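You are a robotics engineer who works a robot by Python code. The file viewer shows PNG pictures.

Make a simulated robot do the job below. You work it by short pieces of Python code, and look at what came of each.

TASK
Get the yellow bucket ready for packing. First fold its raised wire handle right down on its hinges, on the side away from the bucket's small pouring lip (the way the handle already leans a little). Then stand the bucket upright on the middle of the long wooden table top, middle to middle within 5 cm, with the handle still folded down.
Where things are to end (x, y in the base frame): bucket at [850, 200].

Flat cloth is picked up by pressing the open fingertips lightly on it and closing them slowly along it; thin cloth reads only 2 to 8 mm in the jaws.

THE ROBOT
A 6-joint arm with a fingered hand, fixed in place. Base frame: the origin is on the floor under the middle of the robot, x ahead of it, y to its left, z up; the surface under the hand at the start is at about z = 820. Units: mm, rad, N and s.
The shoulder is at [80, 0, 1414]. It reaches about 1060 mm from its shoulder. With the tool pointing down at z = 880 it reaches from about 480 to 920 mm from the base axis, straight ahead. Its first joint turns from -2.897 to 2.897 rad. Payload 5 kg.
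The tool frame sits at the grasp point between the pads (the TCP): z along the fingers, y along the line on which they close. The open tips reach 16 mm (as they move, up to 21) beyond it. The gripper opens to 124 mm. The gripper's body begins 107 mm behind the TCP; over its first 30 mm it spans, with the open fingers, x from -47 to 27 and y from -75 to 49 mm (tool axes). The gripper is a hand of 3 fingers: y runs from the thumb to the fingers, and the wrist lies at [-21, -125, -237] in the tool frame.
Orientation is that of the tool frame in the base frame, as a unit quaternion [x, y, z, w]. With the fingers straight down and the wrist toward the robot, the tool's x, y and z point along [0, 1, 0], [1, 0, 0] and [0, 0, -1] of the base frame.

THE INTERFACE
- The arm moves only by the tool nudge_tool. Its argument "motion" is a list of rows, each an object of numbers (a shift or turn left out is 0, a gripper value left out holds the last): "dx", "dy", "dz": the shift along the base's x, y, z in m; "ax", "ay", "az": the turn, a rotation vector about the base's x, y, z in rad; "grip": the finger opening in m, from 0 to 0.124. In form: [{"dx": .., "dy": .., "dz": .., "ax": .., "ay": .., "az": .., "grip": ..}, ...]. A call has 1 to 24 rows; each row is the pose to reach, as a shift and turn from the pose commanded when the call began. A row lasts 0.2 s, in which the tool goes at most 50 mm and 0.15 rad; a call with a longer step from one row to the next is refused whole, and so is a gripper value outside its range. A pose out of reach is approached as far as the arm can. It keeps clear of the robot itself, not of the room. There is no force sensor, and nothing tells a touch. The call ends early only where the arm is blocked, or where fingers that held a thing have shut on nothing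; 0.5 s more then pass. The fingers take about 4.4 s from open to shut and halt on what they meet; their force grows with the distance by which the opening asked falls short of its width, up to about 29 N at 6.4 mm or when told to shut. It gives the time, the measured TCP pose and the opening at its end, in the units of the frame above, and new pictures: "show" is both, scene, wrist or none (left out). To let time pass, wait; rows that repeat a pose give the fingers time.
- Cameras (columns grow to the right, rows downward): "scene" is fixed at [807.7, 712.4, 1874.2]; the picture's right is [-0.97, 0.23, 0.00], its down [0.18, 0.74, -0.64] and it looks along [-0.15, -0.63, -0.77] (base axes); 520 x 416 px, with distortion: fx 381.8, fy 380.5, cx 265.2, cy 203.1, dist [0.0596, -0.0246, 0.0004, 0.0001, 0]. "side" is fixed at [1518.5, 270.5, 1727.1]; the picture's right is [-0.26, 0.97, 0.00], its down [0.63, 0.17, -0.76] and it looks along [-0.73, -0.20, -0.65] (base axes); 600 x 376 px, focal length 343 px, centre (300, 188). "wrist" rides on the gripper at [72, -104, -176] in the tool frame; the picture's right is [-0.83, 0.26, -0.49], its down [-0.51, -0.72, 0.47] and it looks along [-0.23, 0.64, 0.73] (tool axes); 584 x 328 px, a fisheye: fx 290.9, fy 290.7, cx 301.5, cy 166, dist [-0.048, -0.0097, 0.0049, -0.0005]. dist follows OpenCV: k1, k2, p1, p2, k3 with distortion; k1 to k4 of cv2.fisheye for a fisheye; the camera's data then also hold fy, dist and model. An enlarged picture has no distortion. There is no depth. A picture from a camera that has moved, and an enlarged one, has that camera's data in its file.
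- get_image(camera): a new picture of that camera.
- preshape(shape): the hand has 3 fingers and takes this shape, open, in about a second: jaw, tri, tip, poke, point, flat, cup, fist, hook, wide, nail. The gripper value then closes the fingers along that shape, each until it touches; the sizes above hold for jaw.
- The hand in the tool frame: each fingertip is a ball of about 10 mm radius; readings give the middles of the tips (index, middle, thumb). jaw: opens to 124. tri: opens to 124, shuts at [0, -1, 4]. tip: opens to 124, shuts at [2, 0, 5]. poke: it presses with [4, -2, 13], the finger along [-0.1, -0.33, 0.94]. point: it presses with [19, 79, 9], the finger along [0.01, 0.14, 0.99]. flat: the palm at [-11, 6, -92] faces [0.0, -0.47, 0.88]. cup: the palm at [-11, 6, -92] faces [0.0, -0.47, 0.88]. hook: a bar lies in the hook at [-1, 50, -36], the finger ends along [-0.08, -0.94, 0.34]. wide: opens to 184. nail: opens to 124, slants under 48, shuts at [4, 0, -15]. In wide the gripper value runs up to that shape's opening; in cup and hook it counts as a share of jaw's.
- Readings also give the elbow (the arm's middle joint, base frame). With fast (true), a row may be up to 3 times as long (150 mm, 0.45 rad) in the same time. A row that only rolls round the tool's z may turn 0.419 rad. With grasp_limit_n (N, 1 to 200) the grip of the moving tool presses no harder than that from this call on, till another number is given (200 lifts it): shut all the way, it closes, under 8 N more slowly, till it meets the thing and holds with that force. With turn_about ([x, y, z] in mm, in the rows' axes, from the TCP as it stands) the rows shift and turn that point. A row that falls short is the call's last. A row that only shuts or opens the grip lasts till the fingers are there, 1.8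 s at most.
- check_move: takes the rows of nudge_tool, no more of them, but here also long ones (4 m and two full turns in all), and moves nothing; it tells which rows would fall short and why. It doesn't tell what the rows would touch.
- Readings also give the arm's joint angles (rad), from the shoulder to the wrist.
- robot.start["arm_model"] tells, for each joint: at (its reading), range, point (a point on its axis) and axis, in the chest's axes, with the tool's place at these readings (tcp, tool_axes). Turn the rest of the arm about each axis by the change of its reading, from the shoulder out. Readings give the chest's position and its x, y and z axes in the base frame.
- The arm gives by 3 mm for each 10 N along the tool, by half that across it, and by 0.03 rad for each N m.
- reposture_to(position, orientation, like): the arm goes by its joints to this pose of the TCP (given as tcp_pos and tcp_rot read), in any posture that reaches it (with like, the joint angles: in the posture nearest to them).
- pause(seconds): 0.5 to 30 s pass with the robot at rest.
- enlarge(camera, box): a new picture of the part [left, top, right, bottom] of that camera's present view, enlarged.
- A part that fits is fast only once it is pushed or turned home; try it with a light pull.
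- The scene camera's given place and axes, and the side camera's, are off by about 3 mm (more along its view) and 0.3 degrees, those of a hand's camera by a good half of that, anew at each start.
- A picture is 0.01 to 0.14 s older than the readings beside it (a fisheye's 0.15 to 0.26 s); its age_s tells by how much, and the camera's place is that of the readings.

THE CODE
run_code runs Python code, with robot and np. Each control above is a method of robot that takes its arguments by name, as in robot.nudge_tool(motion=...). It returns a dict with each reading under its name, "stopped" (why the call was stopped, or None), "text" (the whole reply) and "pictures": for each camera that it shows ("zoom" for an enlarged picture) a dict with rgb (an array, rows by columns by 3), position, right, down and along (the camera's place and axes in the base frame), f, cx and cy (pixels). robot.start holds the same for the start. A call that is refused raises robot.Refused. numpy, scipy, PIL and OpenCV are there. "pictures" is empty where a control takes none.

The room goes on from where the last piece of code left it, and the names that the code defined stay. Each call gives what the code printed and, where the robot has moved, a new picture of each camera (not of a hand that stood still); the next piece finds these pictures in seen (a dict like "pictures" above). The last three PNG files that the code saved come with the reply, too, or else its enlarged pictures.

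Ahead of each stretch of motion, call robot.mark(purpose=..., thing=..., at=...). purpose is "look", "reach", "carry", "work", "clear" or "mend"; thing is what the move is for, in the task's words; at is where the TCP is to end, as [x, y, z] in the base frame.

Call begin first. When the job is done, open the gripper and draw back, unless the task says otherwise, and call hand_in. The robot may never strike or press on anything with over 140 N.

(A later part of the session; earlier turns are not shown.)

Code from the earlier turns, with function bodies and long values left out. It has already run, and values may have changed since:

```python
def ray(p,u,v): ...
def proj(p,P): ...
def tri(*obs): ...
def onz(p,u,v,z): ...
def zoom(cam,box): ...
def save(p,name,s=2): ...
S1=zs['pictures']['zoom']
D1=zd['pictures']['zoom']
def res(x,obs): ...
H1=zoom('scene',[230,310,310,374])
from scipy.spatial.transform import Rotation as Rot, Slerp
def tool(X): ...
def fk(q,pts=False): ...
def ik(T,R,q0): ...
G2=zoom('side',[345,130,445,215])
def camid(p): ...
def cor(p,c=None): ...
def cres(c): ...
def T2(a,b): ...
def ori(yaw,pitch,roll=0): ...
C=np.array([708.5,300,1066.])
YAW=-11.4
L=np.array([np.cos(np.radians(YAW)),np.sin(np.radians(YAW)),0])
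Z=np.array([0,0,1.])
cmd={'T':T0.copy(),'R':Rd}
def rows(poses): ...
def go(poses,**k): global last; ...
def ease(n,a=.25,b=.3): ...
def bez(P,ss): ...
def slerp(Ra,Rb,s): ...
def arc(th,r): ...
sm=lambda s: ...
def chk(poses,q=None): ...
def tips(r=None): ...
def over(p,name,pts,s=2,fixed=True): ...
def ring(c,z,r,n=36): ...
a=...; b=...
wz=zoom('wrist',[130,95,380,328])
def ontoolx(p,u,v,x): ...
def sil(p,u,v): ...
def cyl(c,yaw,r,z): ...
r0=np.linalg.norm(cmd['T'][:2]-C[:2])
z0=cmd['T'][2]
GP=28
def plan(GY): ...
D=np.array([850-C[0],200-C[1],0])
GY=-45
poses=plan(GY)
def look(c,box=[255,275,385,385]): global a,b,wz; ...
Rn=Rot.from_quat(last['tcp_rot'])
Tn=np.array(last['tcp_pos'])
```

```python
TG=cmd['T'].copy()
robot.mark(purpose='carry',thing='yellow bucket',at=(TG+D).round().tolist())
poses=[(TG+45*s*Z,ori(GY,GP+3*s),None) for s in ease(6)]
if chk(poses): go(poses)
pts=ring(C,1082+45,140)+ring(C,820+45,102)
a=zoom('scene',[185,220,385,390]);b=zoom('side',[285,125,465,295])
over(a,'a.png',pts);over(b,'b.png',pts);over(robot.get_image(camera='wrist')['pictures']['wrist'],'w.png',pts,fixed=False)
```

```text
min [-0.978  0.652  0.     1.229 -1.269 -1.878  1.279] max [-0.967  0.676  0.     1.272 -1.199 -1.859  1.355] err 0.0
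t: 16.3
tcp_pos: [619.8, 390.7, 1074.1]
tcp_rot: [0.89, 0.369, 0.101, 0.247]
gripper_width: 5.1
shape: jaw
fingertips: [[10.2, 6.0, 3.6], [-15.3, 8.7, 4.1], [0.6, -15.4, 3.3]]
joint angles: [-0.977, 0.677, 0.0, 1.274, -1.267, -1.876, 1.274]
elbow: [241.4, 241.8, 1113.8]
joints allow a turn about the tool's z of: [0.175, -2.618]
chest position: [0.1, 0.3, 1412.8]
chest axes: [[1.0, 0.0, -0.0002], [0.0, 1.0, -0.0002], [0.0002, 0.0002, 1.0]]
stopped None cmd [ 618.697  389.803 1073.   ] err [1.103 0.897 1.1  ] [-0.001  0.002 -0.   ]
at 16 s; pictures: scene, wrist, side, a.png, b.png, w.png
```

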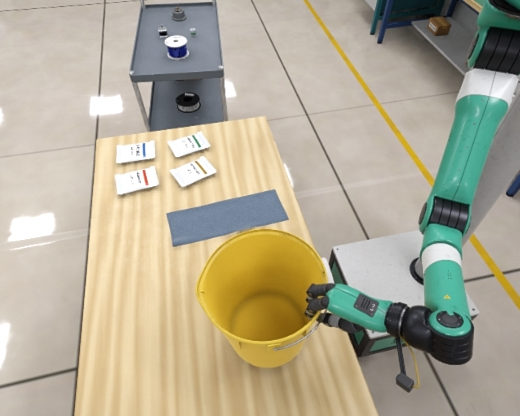

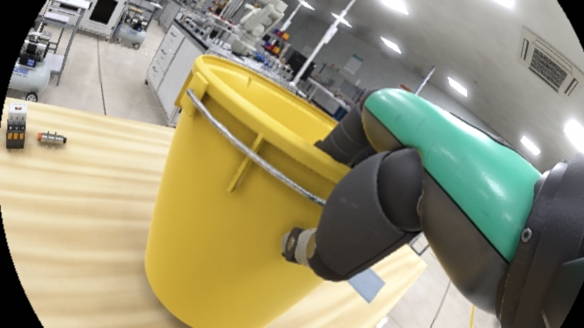

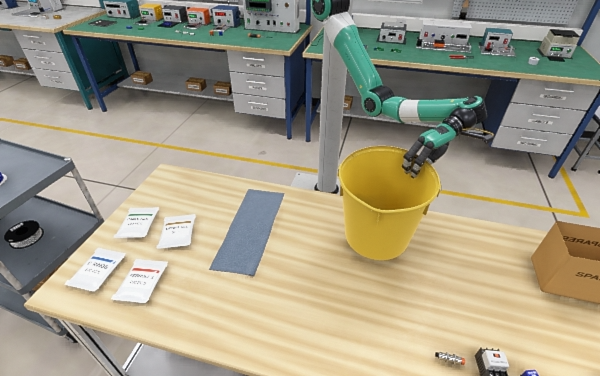

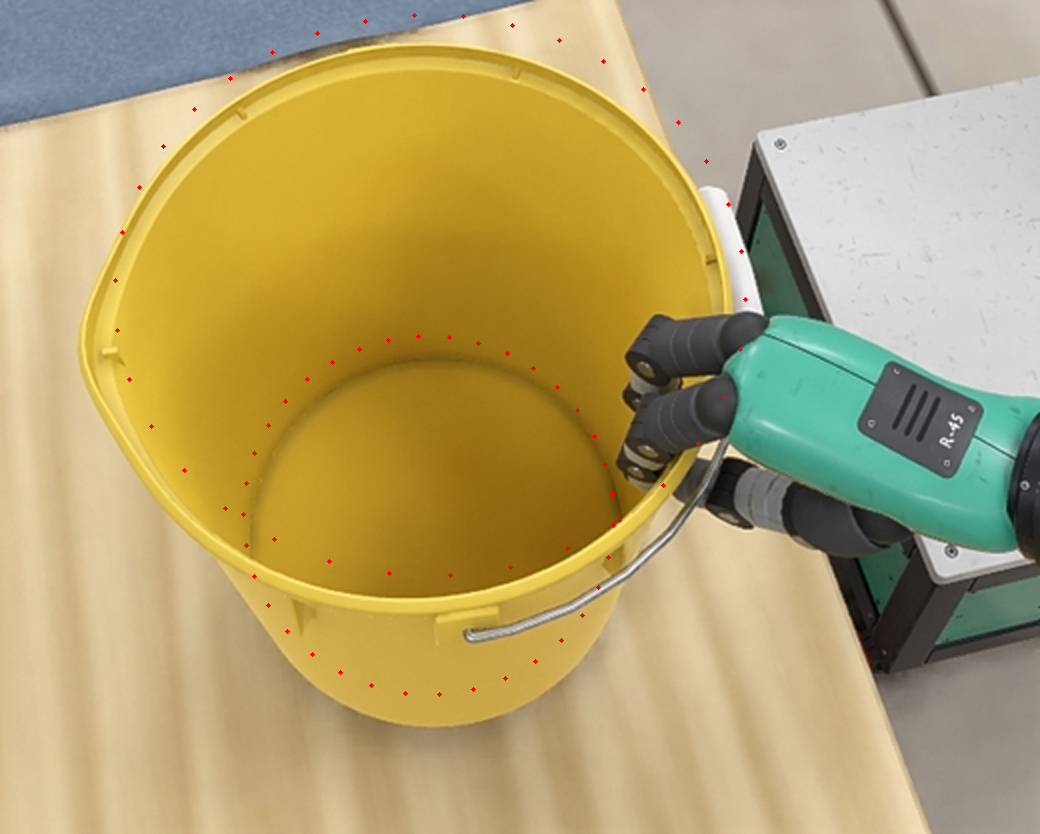

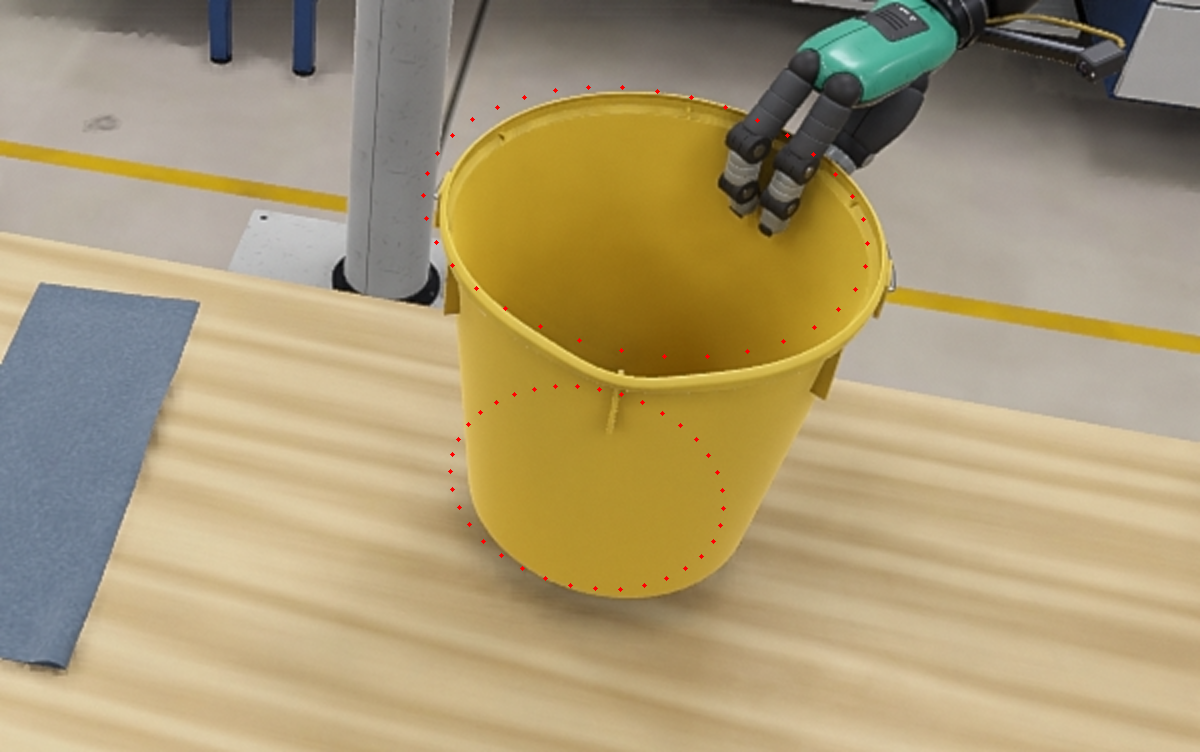

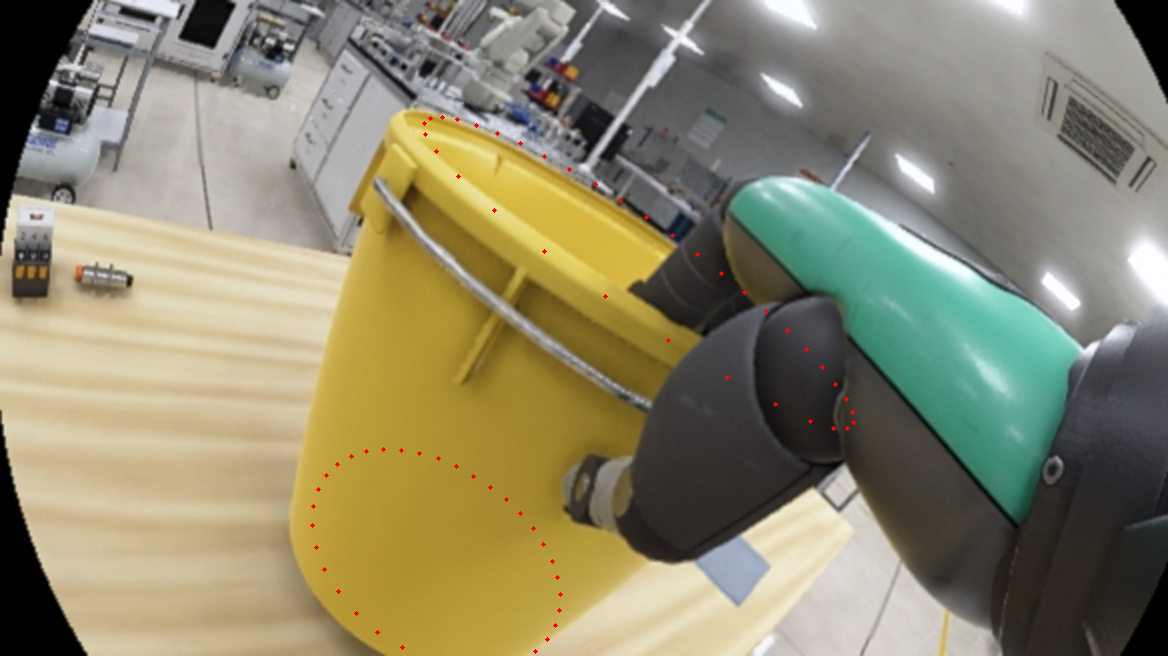

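```python
B0=np.array([C[0],C[1],820.])
M=np.array([T2((S1,238,378),(D1,511,446))[0],T2((S1,653,160),(D1,432,190))[0],T2((S1,813,361),(D1,642,182))[0],T2((H1,505,525),(G2,918,644))[0]])
N=[T2((a,111,352),(b,621,373)),T2((a,517,73),(b,501,137)),T2((a,712,261),(b,690,110)),T2((a,470,636),(b,890,286))];print(N)
N=np.array([n[0] for n in N])
Rb,e=Rot.align_vectors(N-N.mean(0),M-M.mean(0));Bn=Rb.apply(B0-M.mean(0))+N.mean(0)
print(np.degrees(Rb.as_rotvec()),e,'base centre',Bn,'axis',Rb.apply(Z))
```

```text
[(array([ 853.068,  302.526, 1113.509]), [0.2, 0.2]), (array([ 641.244,  200.545, 1117.415]), [0.4, 0.4]), (array([ 584.197,  324.812, 1124.702]), [0.5, 0.5]), (array([ 728.917,  457.264, 1111.571]), [0.7, 0.7])]
[1.458 2.332 6.744] 1.6601455313410165 base centre [707.396 318.749 862.634] axis [ 0.042 -0.023  0.999]
at 16 s; pictures: none, as the robot has not moved
```

```python
Rl=Rot.from_rotvec(np.cross(Rb.apply(Z),Z))
Ta=cmd['T'].copy();Ra=cmd['R']
TP=np.array([850,200,819.])+Rl.apply(Ta-Bn);RP=Rl*Ra;print(TP)
ss=ease(14,.25,.55)
X=bez([Ta,Ta+(TP-Ta)*[.5,.5,0]+5*Z,TP+60*Z,TP],ss)
poses=[(x,slerp(Ra,RP,s/.7),None) for x,s in zip(X,ss)];print(X[-5:])
if chk(poses):
    robot.mark(purpose='carry',thing='yellow bucket',at=TP.round().tolist())
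    go(poses)
G=np.array([850,200.]);pts=ring(G,1082,140)+ring(G,820,102)
a=zoom('scene',[120,190,320,360]);b=zoom('side',[265,150,445,320])
over(a,'a.png',pts);over(b,'b.png',pts);over(robot.get_image(camera='wrist')['pictures']['wrist'],'w.png',pts,fixed=False)
```

```text
[ 752.563  275.826 1023.759]
[[ 746.716  280.803 1049.675]
 [ 750.644  277.459 1039.769]
 [ 752.136  276.189 1031.698]
 [ 752.522  275.861 1026.296]
 [ 752.563  275.826 1023.759]]
min [-0.972  0.647  0.     1.156 -1.269 -1.872  1.24 ] max [-0.716  0.674  0.     1.29  -1.225 -1.579  1.341] err 0.0
t: 20.1
tcp_pos: [754.8, 276.1, 1025.9]
tcp_rot: [0.885, 0.364, 0.116, 0.265]
gripper_width: 5.6
shape: jaw
fingertips: [[10.2, 6.0, 3.6], [-15.7, 8.7, 3.7], [1.1, -14.9, 3.6]]
joint angles: [-0.716, 0.653, 0.0, 1.152, -1.225, -1.58, 1.34]
elbow: [295.0, 186.2, 1105.6]
joints allow a turn about the tool's z of: [0.698, -3.491]
chest position: [0.0, 0.2, 1412.8]
chest axes: [[1.0, 0.0, 0.0], [0.0, 1.0, 0.0], [0.0, 0.0, 1.0]]
stopped None cmd [ 752.563  275.826 1023.759] err [2.237 0.274 2.141] [-0.001  0.001 -0.002]
at 20 s; pictures: scene, wrist, side, a.png, b.png, w.png
```

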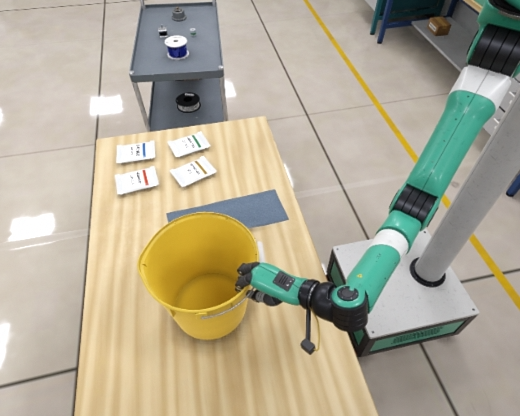

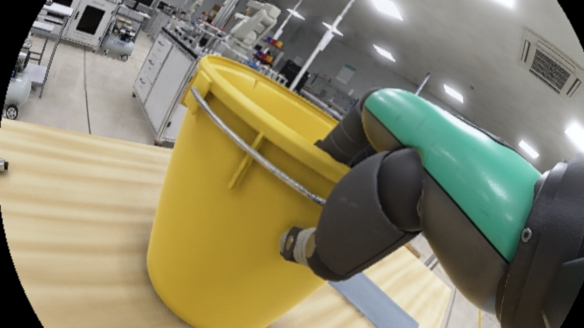

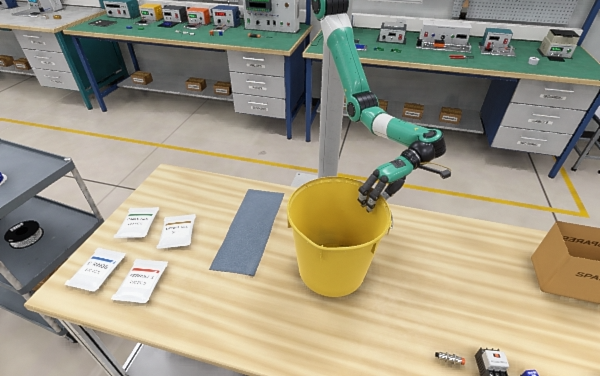

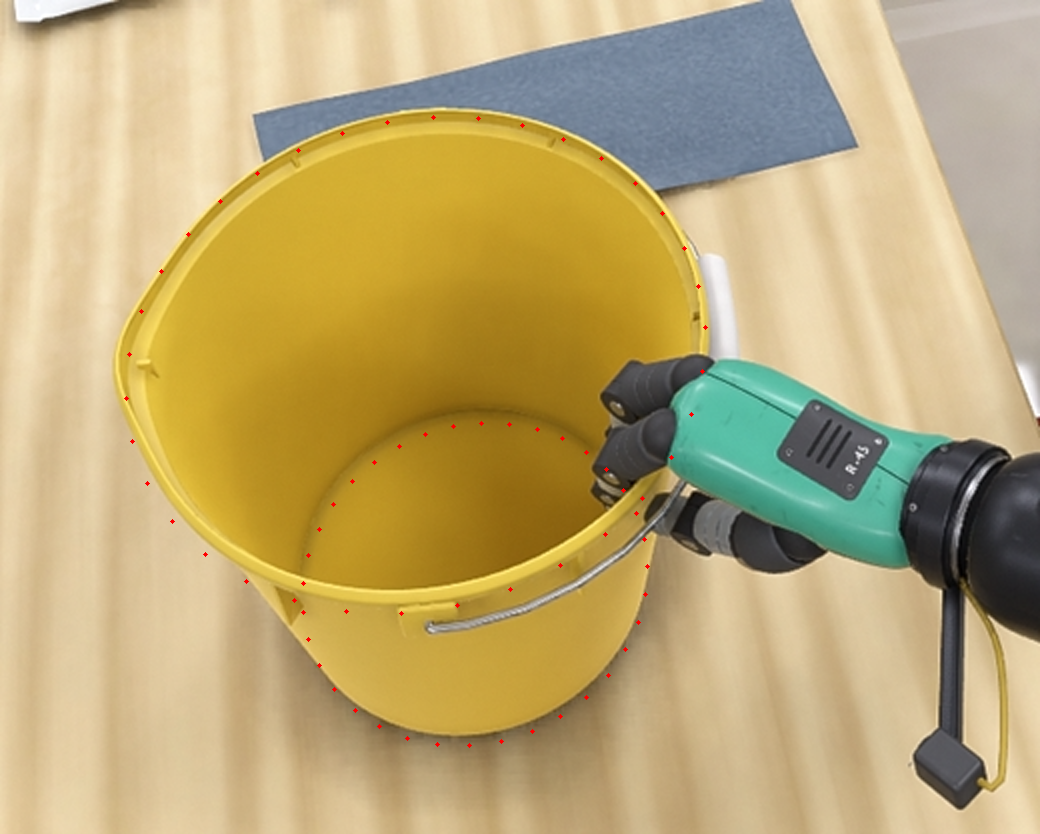

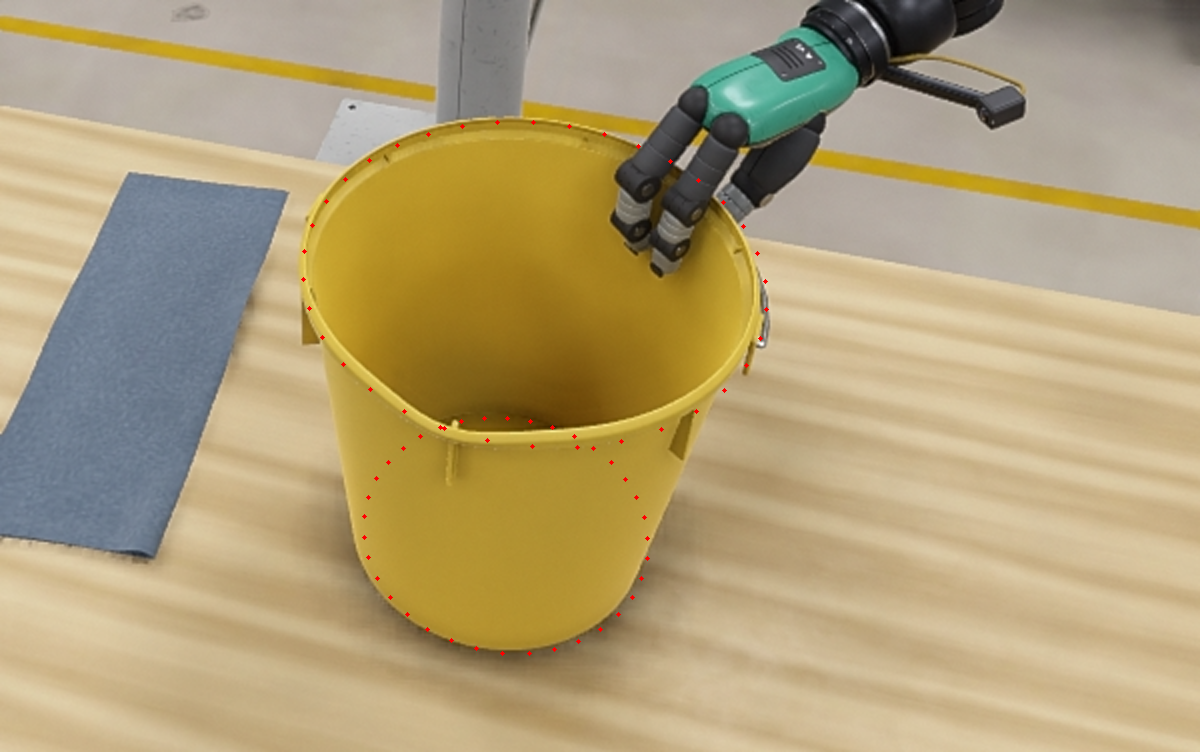

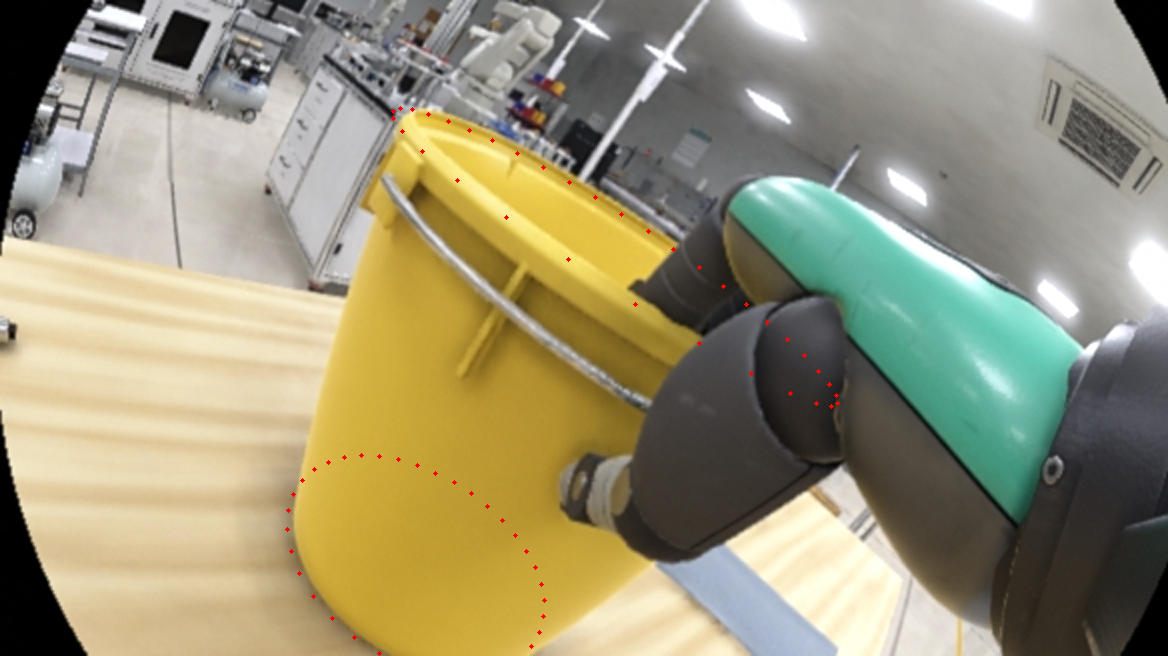

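```python
def bpose(N):
    N=np.array([n[0] for n in N]);Rb,e=Rot.align_vectors(N-N.mean(0),M-M.mean(0));Bn=Rb.apply(B0-M.mean(0))+N.mean(0)
    print(np.degrees(Rb.as_rotvec()),e,'base centre',Bn);return Rb,Bn
Rb,Bn=bpose([T2((a,143,363),(b,455,422)),T2((a,552,141),(b,387,157)),T2((a,697,316),(b,585,138)),T2((a,432,628),(b,762,343))])
Ta=cmd['T'].copy();Ra=cmd['R'];out=np.r_[(Ta-Bn)[:2],0];out/=np.linalg.norm(out)
TE=Ta+out*110+Z*190
ss=ease(11,.35,.3)
X=bez([Ta,Ta+out*25+Z*50,Ta+out*20+Z*125,TE],ss)
poses=[(Ta,Ra,45),(Ta,Ra,80)]+[(x,Ra,min(124,84+5*i)) for i,x in enumerate(X)]
for x in X:
    tp=Ra.apply([[8.9,49,4.7],[-15.5,49,5.8],[0,-50,3.6]])+x;print(np.c_[np.linalg.norm(tp[:,:2]-Bn[:2],axis=1),tp[:,2]].round().ravel())
chk(poses)
```

```text
[-0.481 -0.799  4.742] 1.4939382467465625 base centre [850.458 194.609 821.512]
[  86. 1052.   89. 1050.  169.  998.]
[  90. 1063.   94. 1062.  174. 1009.]
[  96. 1082.  100. 1081.  180. 1028.]
[ 104. 1108.  107. 1107.  187. 1054.]
[ 114. 1136.  117. 1135.  197. 1082.]
[ 126. 1163.  129. 1161.  209. 1109.]
[ 142. 1187.  145. 1186.  225. 1133.]
[ 161. 1210.  164. 1208.  244. 1156.]
[ 178. 1225.  180. 1224.  261. 1171.]
[ 189. 1234.  191. 1233.  272. 1180.]
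[ 193. 1237.  196. 1236.  277. 1183.]
min [-0.886  0.647  0.     1.156 -1.352 -1.847  0.981] max [-0.716  0.795  0.     1.428 -1.225 -1.579  1.341] err 0.0
at 20 s; pictures: none, as the robot has not moved
```

```python
robot.mark(purpose='clear',thing='yellow bucket',at=TE.round().tolist())
go(poses)
a=zoom('scene',[120,190,320,360]);b=zoom('side',[265,150,445,320])
over(a,'a.png',pts);over(b,'b.png',pts);W=robot.get_image(camera='wrist')['pictures']['wrist'];save(W,'w.png')
```

```text
t: 24.7
tcp_pos: [668.8, 347.8, 1214.8]
tcp_rot: [0.885, 0.363, 0.116, 0.267]
gripper_width: 114.7
shape: jaw
fingertips: [[8.2, 70.8, 4.1], [-16.0, 71.8, 5.6], [-0.3, -72.7, 1.9]]
joint angles: [-0.885, 0.796, 0.0, 1.424, -1.353, -1.847, 0.983]
elbow: [284.7, 250.1, 1151.3]
joints allow a turn about the tool's z of: [0.349, -2.094]
chest position: [-0.1, 0.2, 1412.8]
chest axes: [[1.0, 0.0, 0.0], [0.0, 1.0, -0.0001], [0.0, 0.0001, 1.0]]
stopped None cmd [ 667.904  346.06  1213.759] err [0.896 1.74  1.041] [-0.004 -0.001 -0.004]
at 26 s; pictures: scene, wrist, side, a.png, b.png, w.png
```

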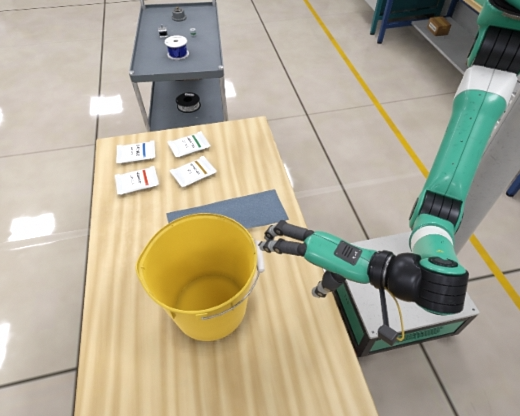

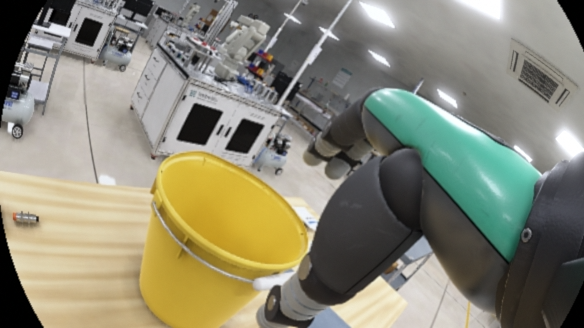

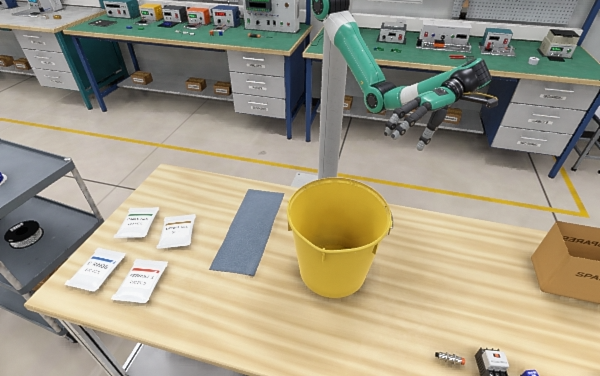

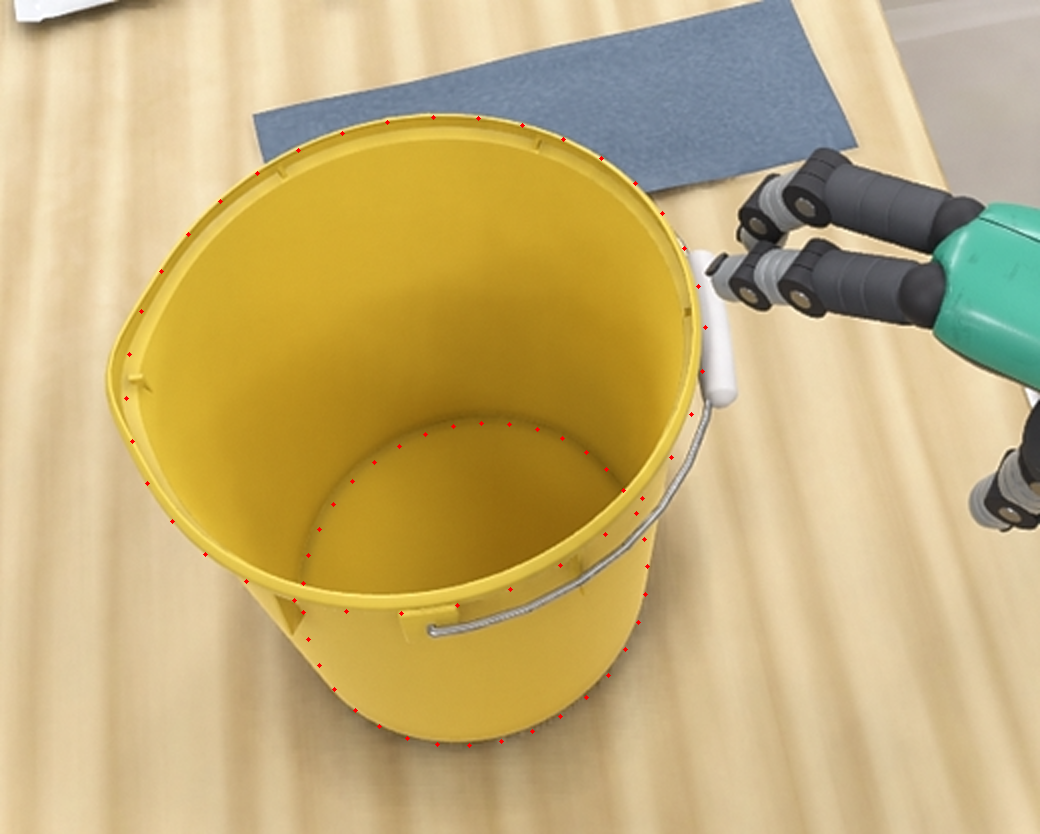

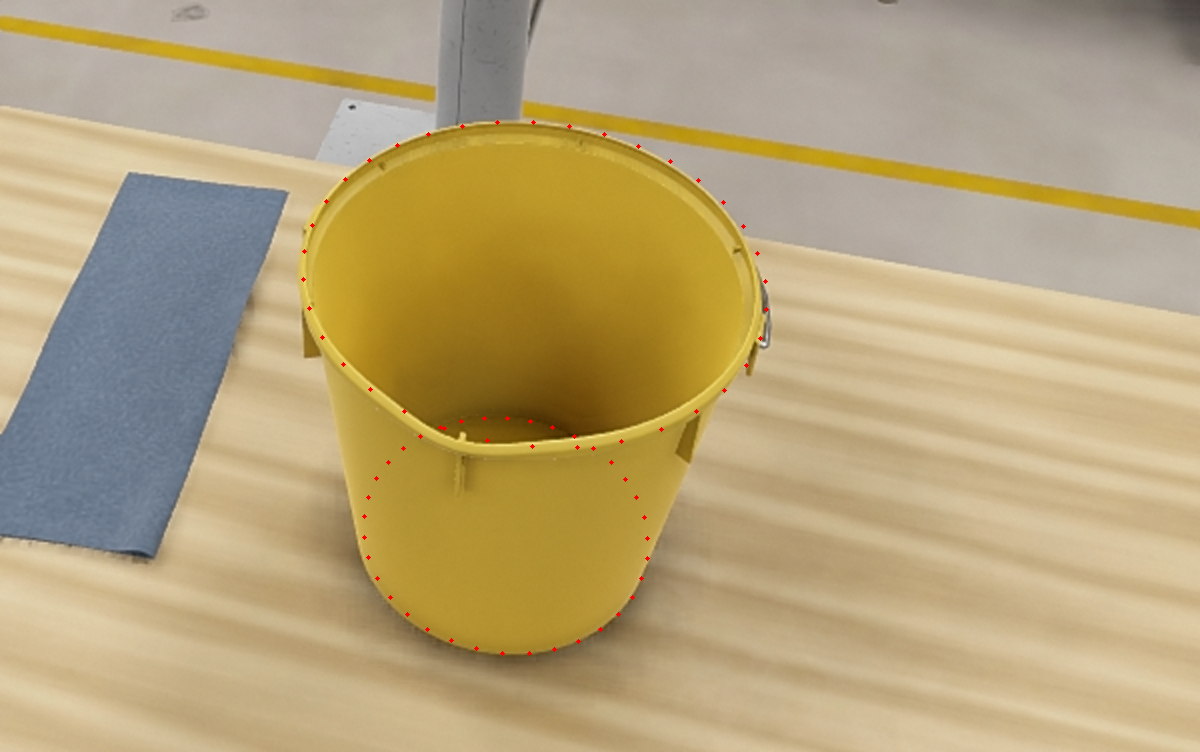

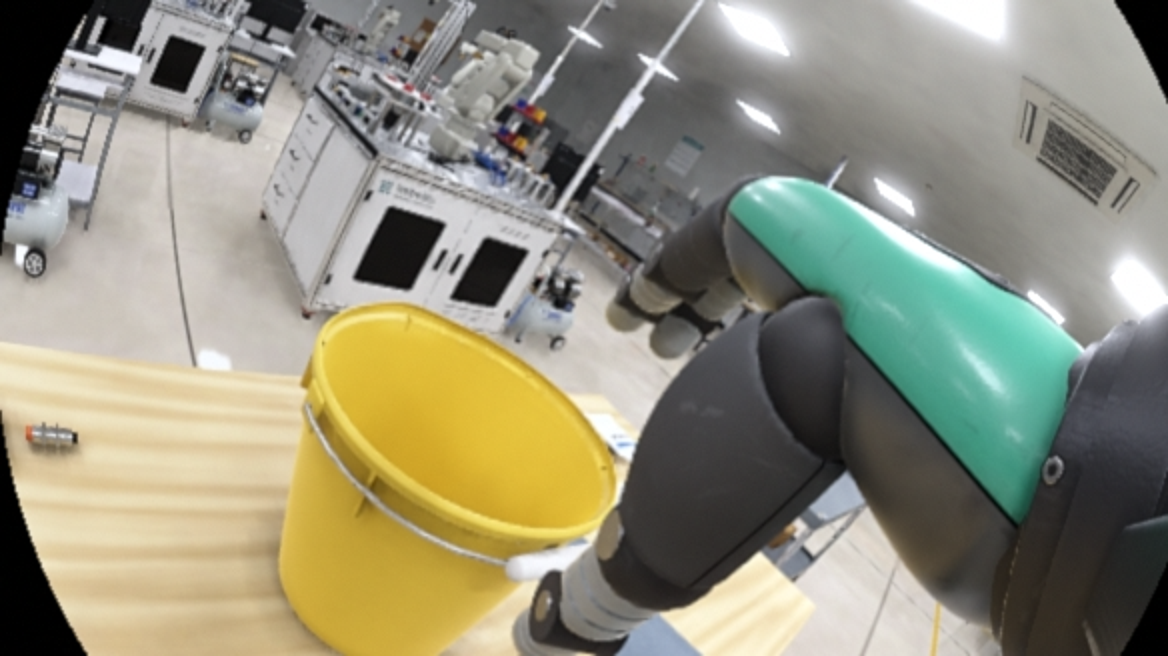

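```python
Rb,Bn=bpose([T2((a,136,378),(b,463,434)),T2((a,539,144),(b,382,165)),T2((a,688,312),(b,580,143)),T2((a,434,632),(b,765,344))])
X,e=tri((cor(a),720/2,393/2),(W,520/2,568/2));v=Rb.inv().apply(X-Bn)+B0-C
print(X,e,'handle angle',np.degrees(np.arctan2(-v@L,v[2])),'off goal',np.linalg.norm(Bn[:2]-G))
```

```text
[-0.011 -0.353  6.518] 1.2679036971183215 base centre [852.353 197.803 819.47 ]
[ 709.404  247.481 1057.885] [0.8, 0.8] handle angle 92.6488041503328 off goal 3.219278731140521
at 26 s; pictures: none, as the robot has not moved
```

Request:
hand_in()

```text
Handed in.
```

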